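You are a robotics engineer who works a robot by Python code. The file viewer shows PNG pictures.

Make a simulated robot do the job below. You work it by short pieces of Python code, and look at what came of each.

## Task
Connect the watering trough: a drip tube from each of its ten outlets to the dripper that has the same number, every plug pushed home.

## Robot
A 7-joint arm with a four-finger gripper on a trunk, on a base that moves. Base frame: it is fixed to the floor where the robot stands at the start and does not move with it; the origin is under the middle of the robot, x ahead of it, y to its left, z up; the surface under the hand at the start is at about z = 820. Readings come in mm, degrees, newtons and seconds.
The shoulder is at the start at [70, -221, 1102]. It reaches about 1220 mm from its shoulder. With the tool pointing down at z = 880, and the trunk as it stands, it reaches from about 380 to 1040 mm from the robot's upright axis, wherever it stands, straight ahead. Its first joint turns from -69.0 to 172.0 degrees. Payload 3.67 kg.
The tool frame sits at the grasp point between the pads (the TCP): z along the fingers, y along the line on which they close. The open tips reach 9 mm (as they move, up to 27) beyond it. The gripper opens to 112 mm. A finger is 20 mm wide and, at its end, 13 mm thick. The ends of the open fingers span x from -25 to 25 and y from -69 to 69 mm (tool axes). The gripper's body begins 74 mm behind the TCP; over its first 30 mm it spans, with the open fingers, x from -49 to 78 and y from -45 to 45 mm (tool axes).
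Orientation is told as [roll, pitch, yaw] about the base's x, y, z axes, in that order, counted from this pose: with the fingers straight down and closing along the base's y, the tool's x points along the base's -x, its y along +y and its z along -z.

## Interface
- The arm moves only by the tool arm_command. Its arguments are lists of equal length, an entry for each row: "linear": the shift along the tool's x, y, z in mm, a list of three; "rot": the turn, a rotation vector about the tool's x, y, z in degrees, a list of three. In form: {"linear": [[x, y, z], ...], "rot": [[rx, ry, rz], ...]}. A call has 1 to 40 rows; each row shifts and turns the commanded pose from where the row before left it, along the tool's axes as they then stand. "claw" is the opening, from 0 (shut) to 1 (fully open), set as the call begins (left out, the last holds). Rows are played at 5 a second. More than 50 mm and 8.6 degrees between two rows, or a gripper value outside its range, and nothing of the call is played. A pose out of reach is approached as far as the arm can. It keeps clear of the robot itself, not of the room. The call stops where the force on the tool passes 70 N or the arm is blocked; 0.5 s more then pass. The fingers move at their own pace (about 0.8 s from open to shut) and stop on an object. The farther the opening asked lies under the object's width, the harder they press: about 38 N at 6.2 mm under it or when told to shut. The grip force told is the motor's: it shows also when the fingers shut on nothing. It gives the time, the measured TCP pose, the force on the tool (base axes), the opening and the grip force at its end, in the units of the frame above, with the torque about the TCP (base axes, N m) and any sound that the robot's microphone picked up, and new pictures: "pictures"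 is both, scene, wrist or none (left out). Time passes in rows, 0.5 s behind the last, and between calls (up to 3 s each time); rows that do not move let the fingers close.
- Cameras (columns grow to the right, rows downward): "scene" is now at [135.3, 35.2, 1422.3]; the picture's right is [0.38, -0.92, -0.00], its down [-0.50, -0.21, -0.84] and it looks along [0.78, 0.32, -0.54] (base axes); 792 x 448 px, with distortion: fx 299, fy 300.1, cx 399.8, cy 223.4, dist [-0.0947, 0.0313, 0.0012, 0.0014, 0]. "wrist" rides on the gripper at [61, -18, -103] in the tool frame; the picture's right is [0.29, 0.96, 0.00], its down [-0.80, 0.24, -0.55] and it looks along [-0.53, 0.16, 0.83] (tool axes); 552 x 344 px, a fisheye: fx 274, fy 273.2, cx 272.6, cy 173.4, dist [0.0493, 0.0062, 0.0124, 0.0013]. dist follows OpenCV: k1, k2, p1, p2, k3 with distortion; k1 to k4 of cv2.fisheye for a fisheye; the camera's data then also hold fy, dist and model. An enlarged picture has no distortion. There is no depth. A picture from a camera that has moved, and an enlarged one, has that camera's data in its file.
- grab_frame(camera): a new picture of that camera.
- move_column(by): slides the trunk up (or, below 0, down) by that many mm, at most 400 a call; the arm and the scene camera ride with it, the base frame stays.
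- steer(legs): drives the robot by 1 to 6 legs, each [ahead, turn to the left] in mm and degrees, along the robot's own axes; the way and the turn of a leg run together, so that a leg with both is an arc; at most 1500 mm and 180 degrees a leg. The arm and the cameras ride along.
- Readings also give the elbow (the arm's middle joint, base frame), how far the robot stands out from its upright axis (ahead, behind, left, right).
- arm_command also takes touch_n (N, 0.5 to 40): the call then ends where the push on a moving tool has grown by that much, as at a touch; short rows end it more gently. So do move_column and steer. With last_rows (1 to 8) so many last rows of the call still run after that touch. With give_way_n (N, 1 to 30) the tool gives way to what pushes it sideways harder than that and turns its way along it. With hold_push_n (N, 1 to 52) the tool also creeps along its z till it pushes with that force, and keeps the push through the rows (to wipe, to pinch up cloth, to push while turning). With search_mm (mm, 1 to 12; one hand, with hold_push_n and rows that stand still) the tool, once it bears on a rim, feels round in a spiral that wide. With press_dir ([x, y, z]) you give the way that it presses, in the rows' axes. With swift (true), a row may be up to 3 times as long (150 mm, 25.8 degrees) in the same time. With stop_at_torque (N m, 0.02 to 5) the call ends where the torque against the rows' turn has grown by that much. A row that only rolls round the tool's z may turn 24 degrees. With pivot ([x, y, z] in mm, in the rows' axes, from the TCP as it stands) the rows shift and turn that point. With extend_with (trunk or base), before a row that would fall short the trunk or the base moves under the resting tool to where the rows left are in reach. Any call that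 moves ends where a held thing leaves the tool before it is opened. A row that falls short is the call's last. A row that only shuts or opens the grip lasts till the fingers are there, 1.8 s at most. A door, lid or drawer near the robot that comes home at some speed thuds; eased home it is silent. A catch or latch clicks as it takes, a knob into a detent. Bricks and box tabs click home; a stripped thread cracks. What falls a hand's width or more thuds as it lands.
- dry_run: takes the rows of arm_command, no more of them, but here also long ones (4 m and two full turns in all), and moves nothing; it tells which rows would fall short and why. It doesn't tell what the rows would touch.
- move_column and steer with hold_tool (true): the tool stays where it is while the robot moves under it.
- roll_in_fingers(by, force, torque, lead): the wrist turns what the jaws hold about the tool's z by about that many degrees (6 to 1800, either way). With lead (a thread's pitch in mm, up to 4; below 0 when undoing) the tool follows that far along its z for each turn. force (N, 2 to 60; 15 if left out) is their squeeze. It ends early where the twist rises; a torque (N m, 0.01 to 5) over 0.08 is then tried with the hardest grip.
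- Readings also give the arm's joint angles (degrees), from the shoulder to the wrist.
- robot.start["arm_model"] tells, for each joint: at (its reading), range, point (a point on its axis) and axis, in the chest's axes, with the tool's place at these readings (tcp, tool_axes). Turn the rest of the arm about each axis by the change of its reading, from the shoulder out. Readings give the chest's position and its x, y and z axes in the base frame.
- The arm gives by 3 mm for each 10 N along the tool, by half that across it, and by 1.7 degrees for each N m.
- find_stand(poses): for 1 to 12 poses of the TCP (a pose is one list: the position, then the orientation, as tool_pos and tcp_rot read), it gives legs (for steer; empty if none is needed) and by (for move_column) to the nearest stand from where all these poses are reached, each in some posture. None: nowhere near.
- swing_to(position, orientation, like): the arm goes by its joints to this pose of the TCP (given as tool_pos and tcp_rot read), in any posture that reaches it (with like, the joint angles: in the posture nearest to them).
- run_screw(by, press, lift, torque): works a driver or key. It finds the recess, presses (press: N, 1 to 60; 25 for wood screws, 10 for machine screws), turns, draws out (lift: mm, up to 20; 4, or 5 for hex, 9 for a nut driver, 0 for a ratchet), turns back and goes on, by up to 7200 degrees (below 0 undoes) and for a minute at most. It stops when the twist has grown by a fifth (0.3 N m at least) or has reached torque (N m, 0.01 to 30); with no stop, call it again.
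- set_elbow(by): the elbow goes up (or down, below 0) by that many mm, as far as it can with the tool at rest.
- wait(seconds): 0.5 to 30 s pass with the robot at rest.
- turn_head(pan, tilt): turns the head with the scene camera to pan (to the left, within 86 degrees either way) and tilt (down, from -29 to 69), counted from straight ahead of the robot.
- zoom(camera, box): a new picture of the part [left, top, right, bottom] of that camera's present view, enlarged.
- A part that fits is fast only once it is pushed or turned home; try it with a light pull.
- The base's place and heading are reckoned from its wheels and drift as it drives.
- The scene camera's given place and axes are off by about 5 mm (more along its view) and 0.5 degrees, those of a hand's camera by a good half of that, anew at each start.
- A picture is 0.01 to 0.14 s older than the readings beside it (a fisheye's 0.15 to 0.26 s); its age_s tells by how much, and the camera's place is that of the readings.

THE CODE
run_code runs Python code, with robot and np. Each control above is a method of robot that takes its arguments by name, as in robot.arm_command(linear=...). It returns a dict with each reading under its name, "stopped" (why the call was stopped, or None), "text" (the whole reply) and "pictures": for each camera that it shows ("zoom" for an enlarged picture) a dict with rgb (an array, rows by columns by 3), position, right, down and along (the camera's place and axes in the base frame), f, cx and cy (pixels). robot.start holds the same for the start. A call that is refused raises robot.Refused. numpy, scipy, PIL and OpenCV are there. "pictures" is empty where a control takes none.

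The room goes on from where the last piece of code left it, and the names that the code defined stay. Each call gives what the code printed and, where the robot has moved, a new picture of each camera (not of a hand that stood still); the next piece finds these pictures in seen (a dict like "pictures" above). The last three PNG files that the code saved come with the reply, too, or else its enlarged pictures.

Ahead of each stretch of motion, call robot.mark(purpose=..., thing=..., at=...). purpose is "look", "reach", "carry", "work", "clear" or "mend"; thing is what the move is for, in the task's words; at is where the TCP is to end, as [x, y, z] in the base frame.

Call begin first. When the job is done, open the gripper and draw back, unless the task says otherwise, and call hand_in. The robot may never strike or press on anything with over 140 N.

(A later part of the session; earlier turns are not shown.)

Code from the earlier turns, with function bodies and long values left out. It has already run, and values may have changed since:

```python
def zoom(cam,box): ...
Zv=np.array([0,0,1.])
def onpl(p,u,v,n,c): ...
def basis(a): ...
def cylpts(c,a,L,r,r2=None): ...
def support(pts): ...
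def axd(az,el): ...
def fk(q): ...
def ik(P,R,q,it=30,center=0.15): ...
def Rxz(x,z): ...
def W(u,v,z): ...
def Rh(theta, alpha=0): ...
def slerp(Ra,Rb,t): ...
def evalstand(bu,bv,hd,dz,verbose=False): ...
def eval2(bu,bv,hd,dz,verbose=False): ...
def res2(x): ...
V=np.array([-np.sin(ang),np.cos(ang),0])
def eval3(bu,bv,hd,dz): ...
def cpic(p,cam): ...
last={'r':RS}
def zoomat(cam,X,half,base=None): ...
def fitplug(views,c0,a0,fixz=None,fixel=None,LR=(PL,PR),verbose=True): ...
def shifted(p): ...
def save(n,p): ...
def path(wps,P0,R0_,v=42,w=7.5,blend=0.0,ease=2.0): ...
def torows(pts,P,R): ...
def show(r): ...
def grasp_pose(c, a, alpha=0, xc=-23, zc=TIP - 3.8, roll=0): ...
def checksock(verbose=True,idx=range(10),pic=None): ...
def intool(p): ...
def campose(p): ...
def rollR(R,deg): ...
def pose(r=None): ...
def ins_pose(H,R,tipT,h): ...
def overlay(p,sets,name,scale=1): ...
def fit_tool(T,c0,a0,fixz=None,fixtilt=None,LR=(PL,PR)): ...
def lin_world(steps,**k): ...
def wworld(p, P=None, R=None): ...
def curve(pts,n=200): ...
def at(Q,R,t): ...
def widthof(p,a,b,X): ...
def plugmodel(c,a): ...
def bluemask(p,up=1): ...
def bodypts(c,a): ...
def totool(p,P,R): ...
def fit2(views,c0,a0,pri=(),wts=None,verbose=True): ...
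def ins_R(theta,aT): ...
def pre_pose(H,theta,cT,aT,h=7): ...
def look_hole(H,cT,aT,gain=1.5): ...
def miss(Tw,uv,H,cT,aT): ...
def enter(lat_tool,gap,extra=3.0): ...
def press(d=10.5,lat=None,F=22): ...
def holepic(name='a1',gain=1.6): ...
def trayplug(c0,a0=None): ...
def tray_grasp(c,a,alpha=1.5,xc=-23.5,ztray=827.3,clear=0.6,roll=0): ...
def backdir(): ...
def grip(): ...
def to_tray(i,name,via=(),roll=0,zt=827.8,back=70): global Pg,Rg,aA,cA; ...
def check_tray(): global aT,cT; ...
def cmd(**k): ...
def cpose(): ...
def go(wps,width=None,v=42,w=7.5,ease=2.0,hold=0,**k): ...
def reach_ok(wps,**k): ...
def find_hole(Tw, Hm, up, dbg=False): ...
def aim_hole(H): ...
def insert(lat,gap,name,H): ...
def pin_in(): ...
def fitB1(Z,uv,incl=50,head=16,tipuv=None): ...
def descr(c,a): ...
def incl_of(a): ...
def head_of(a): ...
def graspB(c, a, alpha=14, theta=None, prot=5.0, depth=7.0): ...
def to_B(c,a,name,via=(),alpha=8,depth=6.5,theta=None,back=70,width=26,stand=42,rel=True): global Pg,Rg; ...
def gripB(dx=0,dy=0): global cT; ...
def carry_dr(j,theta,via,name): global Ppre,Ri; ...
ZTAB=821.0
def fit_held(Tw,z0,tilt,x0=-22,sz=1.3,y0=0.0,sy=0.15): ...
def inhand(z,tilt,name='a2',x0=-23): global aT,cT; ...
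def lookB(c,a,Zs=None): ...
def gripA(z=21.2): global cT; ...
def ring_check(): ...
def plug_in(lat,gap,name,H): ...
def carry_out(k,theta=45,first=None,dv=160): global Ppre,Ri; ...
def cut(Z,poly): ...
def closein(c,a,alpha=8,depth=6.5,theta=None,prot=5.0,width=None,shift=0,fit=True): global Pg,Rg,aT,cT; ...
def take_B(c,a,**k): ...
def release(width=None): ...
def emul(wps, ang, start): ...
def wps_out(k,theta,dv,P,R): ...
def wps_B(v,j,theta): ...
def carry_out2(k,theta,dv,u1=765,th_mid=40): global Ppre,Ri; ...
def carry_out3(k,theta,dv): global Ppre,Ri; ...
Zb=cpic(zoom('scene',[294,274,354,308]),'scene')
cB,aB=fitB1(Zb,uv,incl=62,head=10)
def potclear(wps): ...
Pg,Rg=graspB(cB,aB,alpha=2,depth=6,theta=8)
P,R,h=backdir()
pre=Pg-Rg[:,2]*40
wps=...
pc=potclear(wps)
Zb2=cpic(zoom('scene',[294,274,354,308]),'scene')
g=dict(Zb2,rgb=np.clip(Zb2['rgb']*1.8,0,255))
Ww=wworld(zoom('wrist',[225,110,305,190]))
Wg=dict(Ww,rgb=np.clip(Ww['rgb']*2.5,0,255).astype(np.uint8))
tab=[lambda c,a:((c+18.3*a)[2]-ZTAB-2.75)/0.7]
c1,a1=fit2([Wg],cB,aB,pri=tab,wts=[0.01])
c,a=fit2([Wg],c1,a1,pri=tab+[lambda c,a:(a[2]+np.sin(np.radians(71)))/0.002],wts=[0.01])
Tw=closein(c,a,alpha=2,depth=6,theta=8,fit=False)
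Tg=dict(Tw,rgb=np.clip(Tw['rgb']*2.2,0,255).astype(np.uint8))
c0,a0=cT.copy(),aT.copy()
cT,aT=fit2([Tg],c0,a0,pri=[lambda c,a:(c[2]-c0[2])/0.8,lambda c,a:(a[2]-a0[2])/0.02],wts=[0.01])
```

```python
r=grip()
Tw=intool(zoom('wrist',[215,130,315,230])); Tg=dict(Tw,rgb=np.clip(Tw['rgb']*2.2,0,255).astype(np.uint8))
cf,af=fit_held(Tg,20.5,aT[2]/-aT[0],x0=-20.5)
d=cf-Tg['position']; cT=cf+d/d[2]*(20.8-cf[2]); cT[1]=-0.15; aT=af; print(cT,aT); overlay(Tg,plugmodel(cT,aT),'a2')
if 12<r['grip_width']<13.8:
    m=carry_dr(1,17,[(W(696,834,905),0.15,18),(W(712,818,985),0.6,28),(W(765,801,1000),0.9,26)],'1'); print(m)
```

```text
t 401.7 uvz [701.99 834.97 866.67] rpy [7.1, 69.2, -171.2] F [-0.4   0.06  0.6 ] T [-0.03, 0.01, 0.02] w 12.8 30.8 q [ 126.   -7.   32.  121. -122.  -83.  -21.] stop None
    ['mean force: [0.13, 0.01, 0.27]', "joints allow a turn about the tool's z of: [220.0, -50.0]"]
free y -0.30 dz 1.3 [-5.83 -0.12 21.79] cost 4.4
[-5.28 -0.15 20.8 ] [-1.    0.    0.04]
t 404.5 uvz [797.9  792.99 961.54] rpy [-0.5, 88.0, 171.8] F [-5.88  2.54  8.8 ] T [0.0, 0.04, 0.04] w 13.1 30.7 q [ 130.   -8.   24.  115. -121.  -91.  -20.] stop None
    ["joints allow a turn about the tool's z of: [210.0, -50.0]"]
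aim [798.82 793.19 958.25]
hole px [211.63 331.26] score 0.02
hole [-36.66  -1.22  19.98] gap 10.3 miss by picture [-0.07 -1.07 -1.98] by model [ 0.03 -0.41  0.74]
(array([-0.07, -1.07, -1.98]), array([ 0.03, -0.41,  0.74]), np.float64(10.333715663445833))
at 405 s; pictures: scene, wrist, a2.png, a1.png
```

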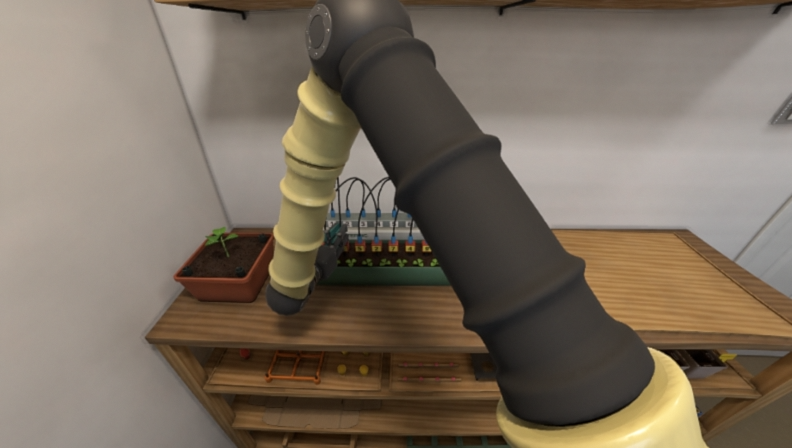

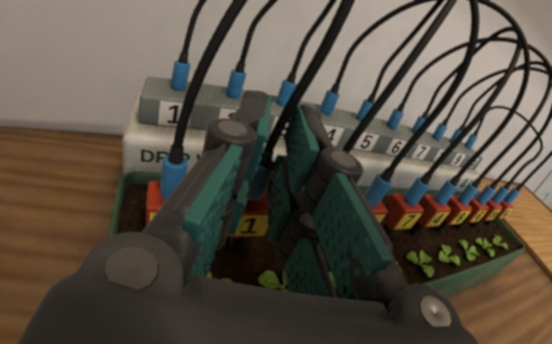

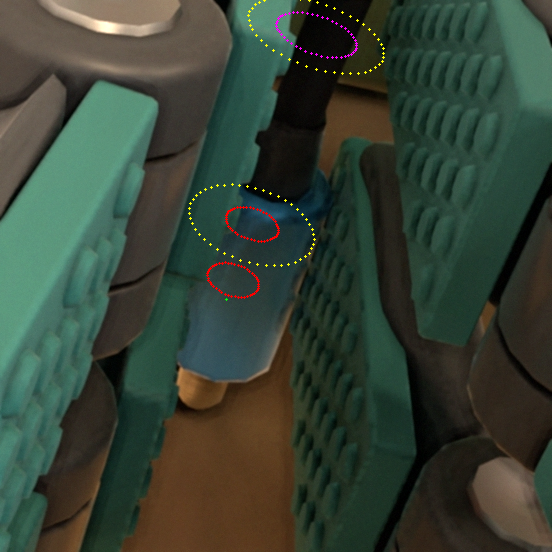

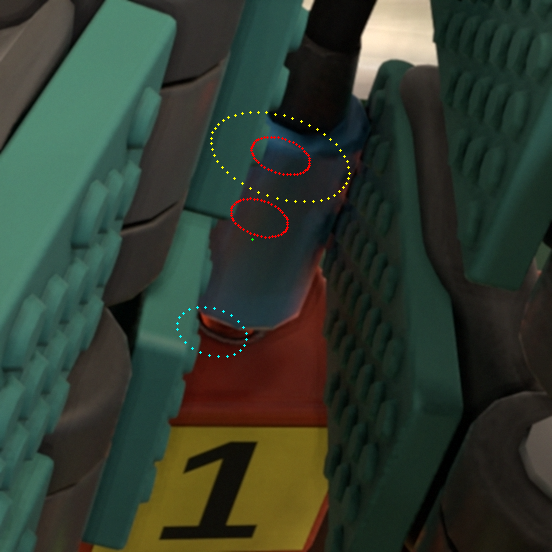

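```python
cT=np.array([-20.5,-0.15,20.8])
robot.mark(purpose='work',thing='plug into dripper 1',at=[float(a) for a in pose()[0]-Zv*5])
r=press(6.5,lat=W(-1.3,0.6,0),F=16); holepic('a2')
```

```text
t 405.8 uvz [797.49 793.68 957.12] rpy [-2.4, 88.7, 169.5] F [-1.25 -3.45 18.1 ] T [-0.07, -0.22, -0.06] w 12.8 31.2 q [ 130.   -8.   24.  115. -121.  -92.  -20.] stop None
    ["joints allow a turn about the tool's z of: [210.0, -50.0]", 'heard: snap']
  went [-0.42  0.68 -4.42]
at 406 s; pictures: scene, wrist, a2.png
```

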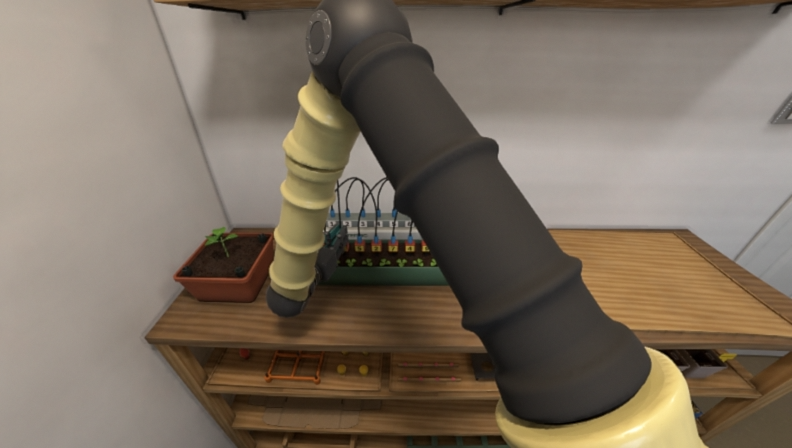

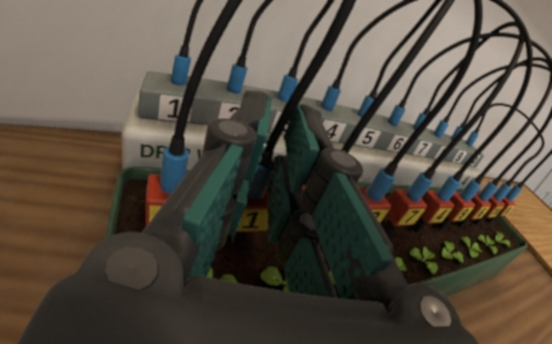

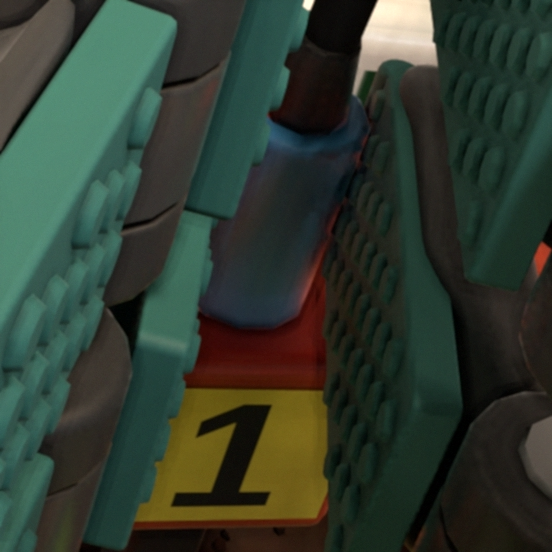

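```python
P,R,h=backdir()
Rend=Rxz(-V,-Zv)   # fingers down, as at the tray
Pend=W(720,170,1040)
w1=[(P-h*95+Zv*18,R,26)]
w2=[(W(690,480,1010),slerp(R,Rend,0.35),44),(Pend,slerp(R,Rend,0.85),40)]
if reach_ok(w1+w2):
    robot.mark(purpose='clear',thing='connected watering trough',at=[float(a) for a in Pend])
    release(24)
    r=go(w1,ease=1.2)
    r=go(w2,ease=2,width=112)
    Z=zoom('scene',[295,165,515,290]); save('a1',Z['rgb'])
    Z=zoom('scene',[310,172,410,260]); save('a2',np.clip(Z['rgb']*1.3,0,255))
    Z=zoom('scene',[395,172,495,260]); save('a3',np.clip(Z['rgb']*1.3,0,255))
```

```text
t 407.2 uvz [797.85 793.42 957.13] rpy [-2.4, 88.6, 169.4] F [ 0.03  0.2  -0.7 ] T [0.0, 0.01, 0.0] w 23.6 0.1 q [ 130.   -9.   24.  115. -121.  -92.  -20.] stop None
    ['mean force: [-0.19, 0.02, 0.18]', "joints allow a turn about the tool's z of: [210.0, -50.0]"]
t 408.6 uvz [706.87 823.2  975.76] rpy [-2.8, 88.5, 169.3] F [ 0.21  0.07 -1.1 ] T [-0.01, 0.04, -0.01] w 23.6 0.0 q [ 133.  -12.   32.  120. -113.  -97.  -18.] stop None
    ["joints allow a turn about the tool's z of: [200.0, -30.0]"]
t 411.4 uvz [ 691.95  490.72 1008.19] rpy [-25.6, 57.1, 126.1] F [-0.53 -0.12  0.6 ] T [0.0, 0.03, -0.01] w 111.7 0.0 q [ 153.   26.   18.  144. -114.  -82.  -13.] stop None
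    ['out of reach, approached as far as the arm can: row 9 (row 9: joint 4 at its end (1 is at the shoulder); short by 11.0 mm and 1.0 degrees)', "joints allow a turn about the tool's z of: [200.0, -170.0]"]
at 411 s; pictures: scene, wrist, a1.png, a2.png, a3.png
```

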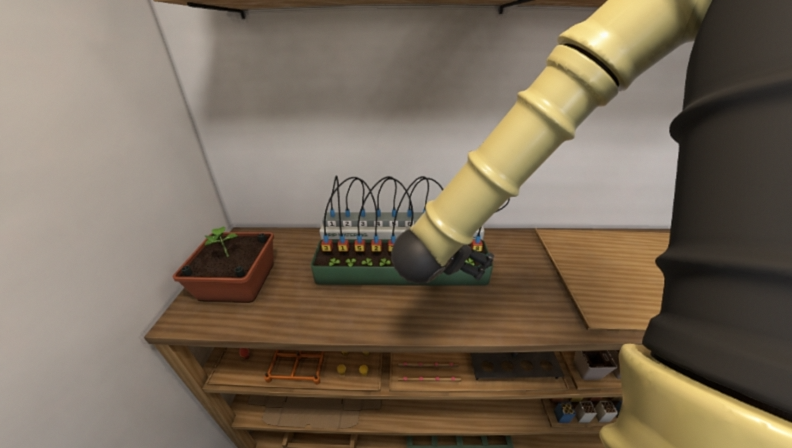

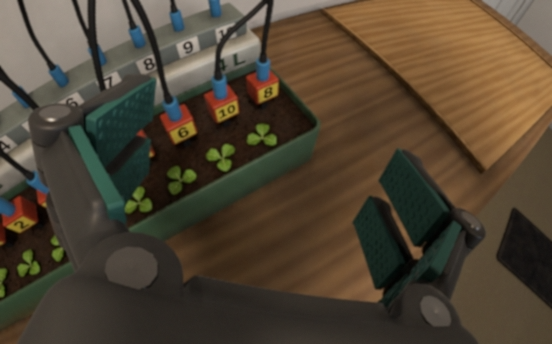

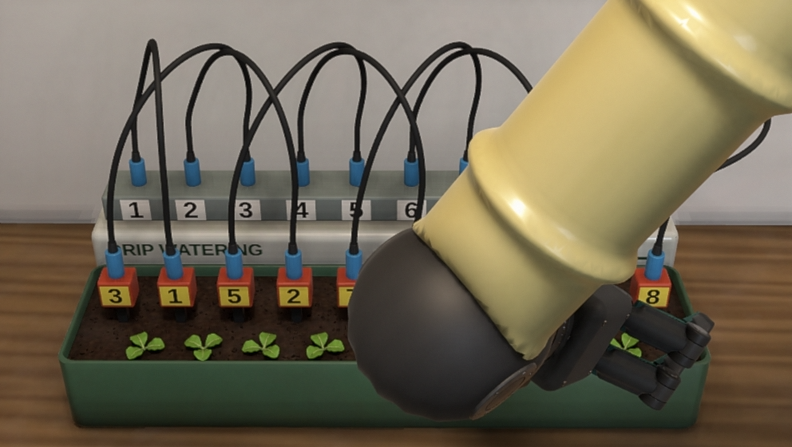

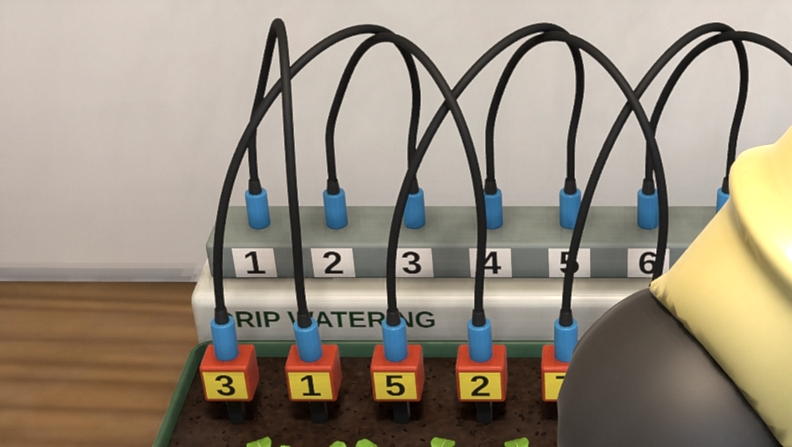

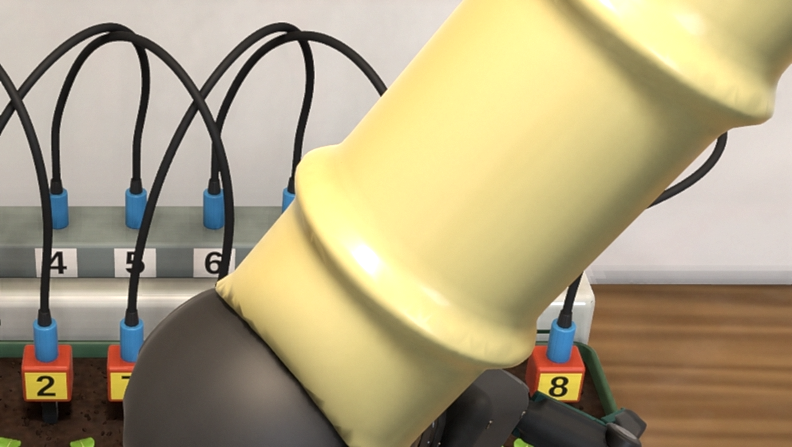

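```python
P,R=cpose()
w2=[(W(690,400,1015),slerp(R,Rend,0.5),40),(W(720,170,1040),slerp(R,Rend,0.95),40)]
if reach_ok(w2):
    robot.mark(purpose='clear',thing='connected watering trough',at=[float(a) for a in w2[-1][0]])
    r=go(w2,ease=2)
    Zall=cpic(zoom('scene',[295,165,515,290]),'scene'); save('a1',Zall['rgb'])
    ZL=cpic(zoom('scene',[312,203,408,257]),'scene'); save('a2',np.clip(ZL['rgb']*1.3,0,255))
    ZR=cpic(zoom('scene',[396,203,492,257]),'scene'); save('a3',np.clip(ZR['rgb']*1.3,0,255))
```

```text
t 416.1 uvz [ 722.36  173.11 1039.87] rpy [-2.0, 2.3, 100.9] F [-0.02 -0.1   0.2 ] T [-0.02, 0.0, -0.02] w 111.7 0.1 q [ 135.  100.   70.  115.  -89. -115.  -54.] stop None
    ["joints allow a turn about the tool's z of: [220.0, -110.0]"]
at 416 s; pictures: scene, wrist, a1.png, a2.png, a3.png
```

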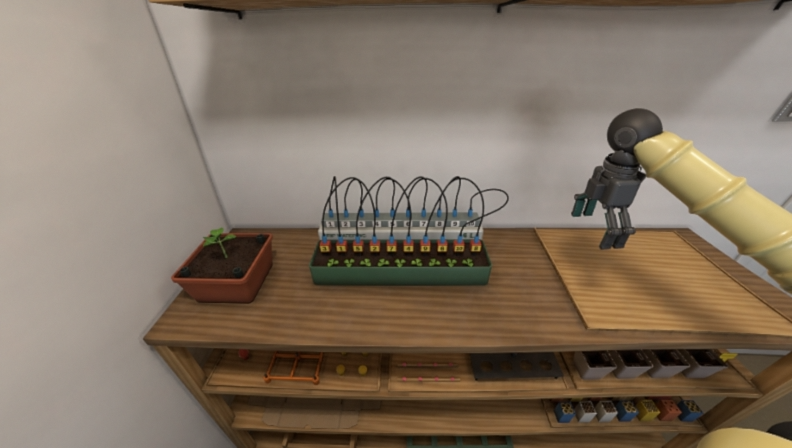

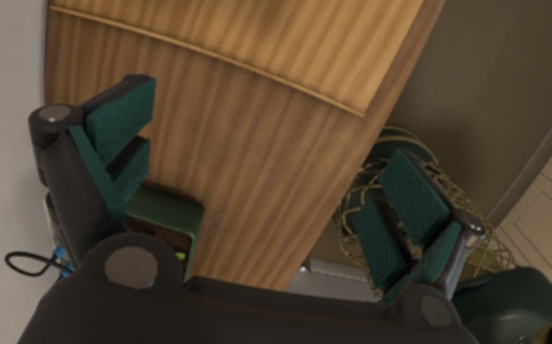

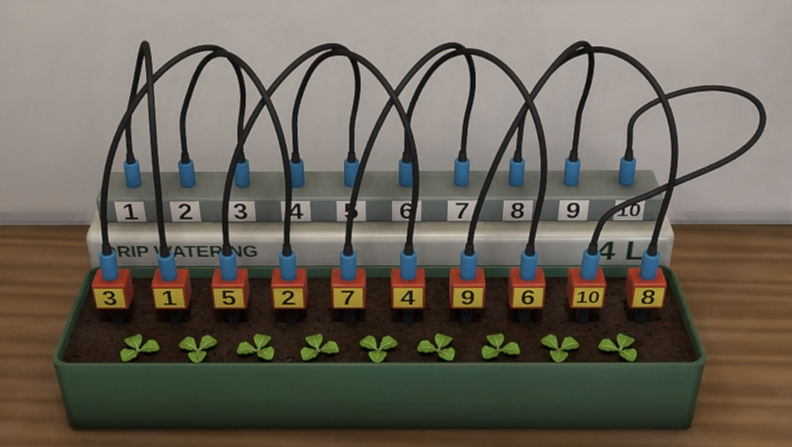

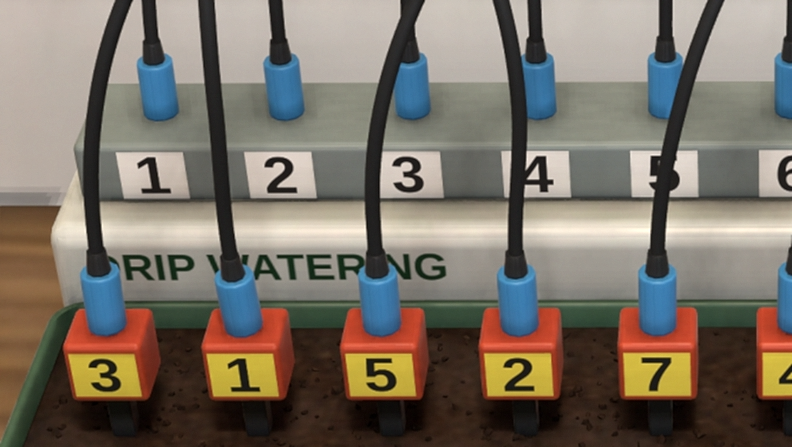

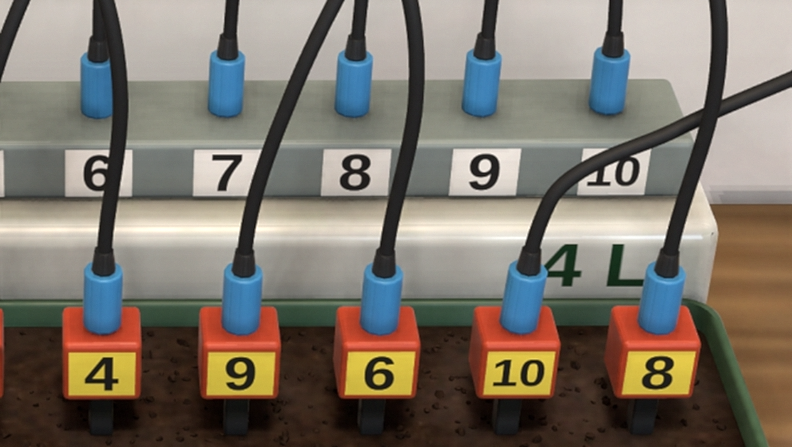

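```python
print(last['r']['text'])
for nm,box in (('a1',[315,172,385,218]),('a2',[362,172,432,218]),('a3',[410,172,490,224])):
    Z=zoom('scene',box); save(nm,np.clip((Z['rgb']/255.)**0.6*255,0,255))
```

```text
t: 416.1
tool_pos: [687.5, 283.2, 1039.6]
tcp_rot: [-2.0, 2.3, 100.9]
ft_force: [0.0, -0.1, 0.2]
ft_torque: [-0.02, 0.0, -0.02]
grip_width: 111.7
gripper_force: 0.1
joint angles: [135.1, 99.6, 70.1, 115.0, -89.3, -115.2, -53.9]
elbow: [362.1, -6.0, 1057.8]
joints allow a turn about the tool's z of: [220.0, -110.0]
trunk travel left (down, up): [-550.0, 290.0]
robot x, y, heading: [-56.8, 607.8, 30.9]
stands out: [549.0, 280.0, 300.0, 821.0]
chest position: [-52.6, 602.4, 1102.2]
chest axes: [[0.8577, 0.5142, -0.0002], [-0.5141, 0.8577, 0.005], [0.0028, -0.0042, 1.0]]
head pan, tilt: [-22.0, 33.0]
at 416 s; pictures: a1.png, a2.png, a3.png
```

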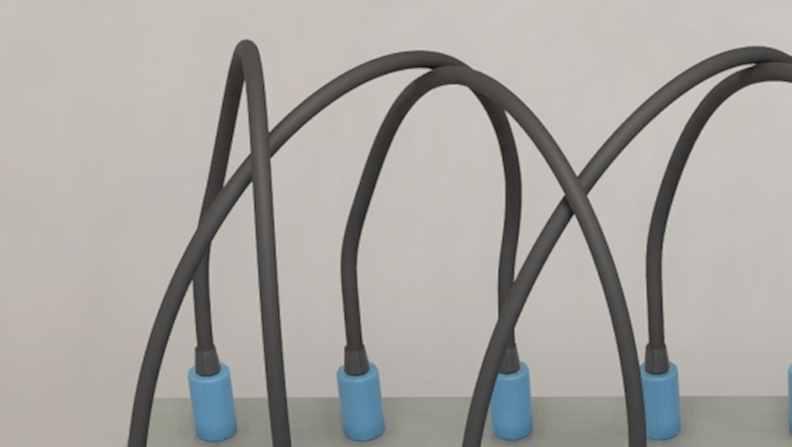

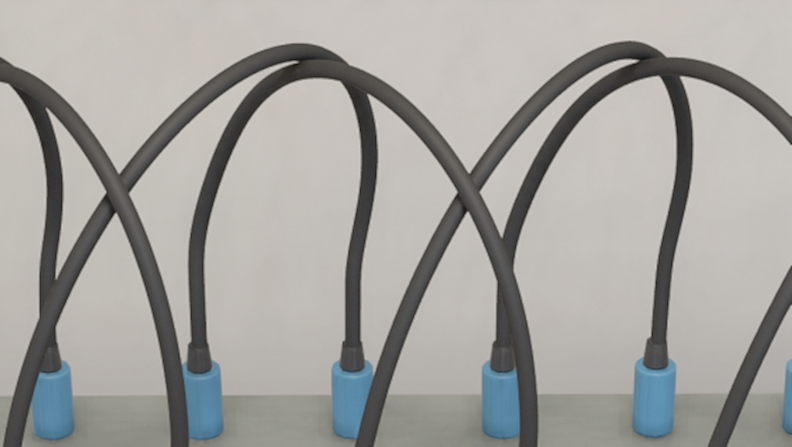

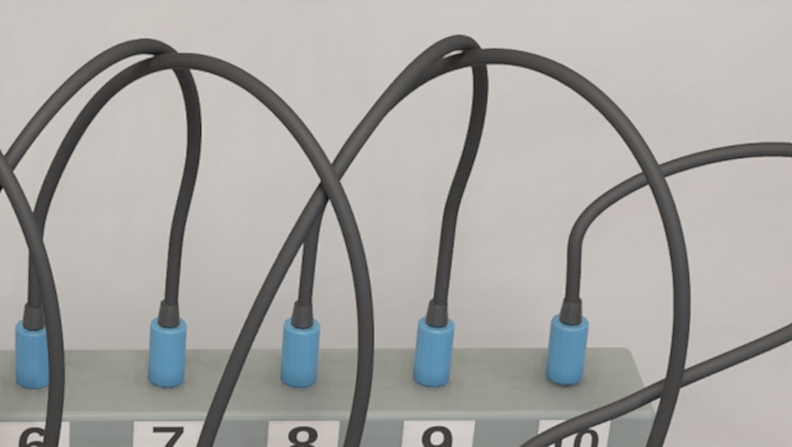

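Request:
hand_in()

```text
Handed in.
```

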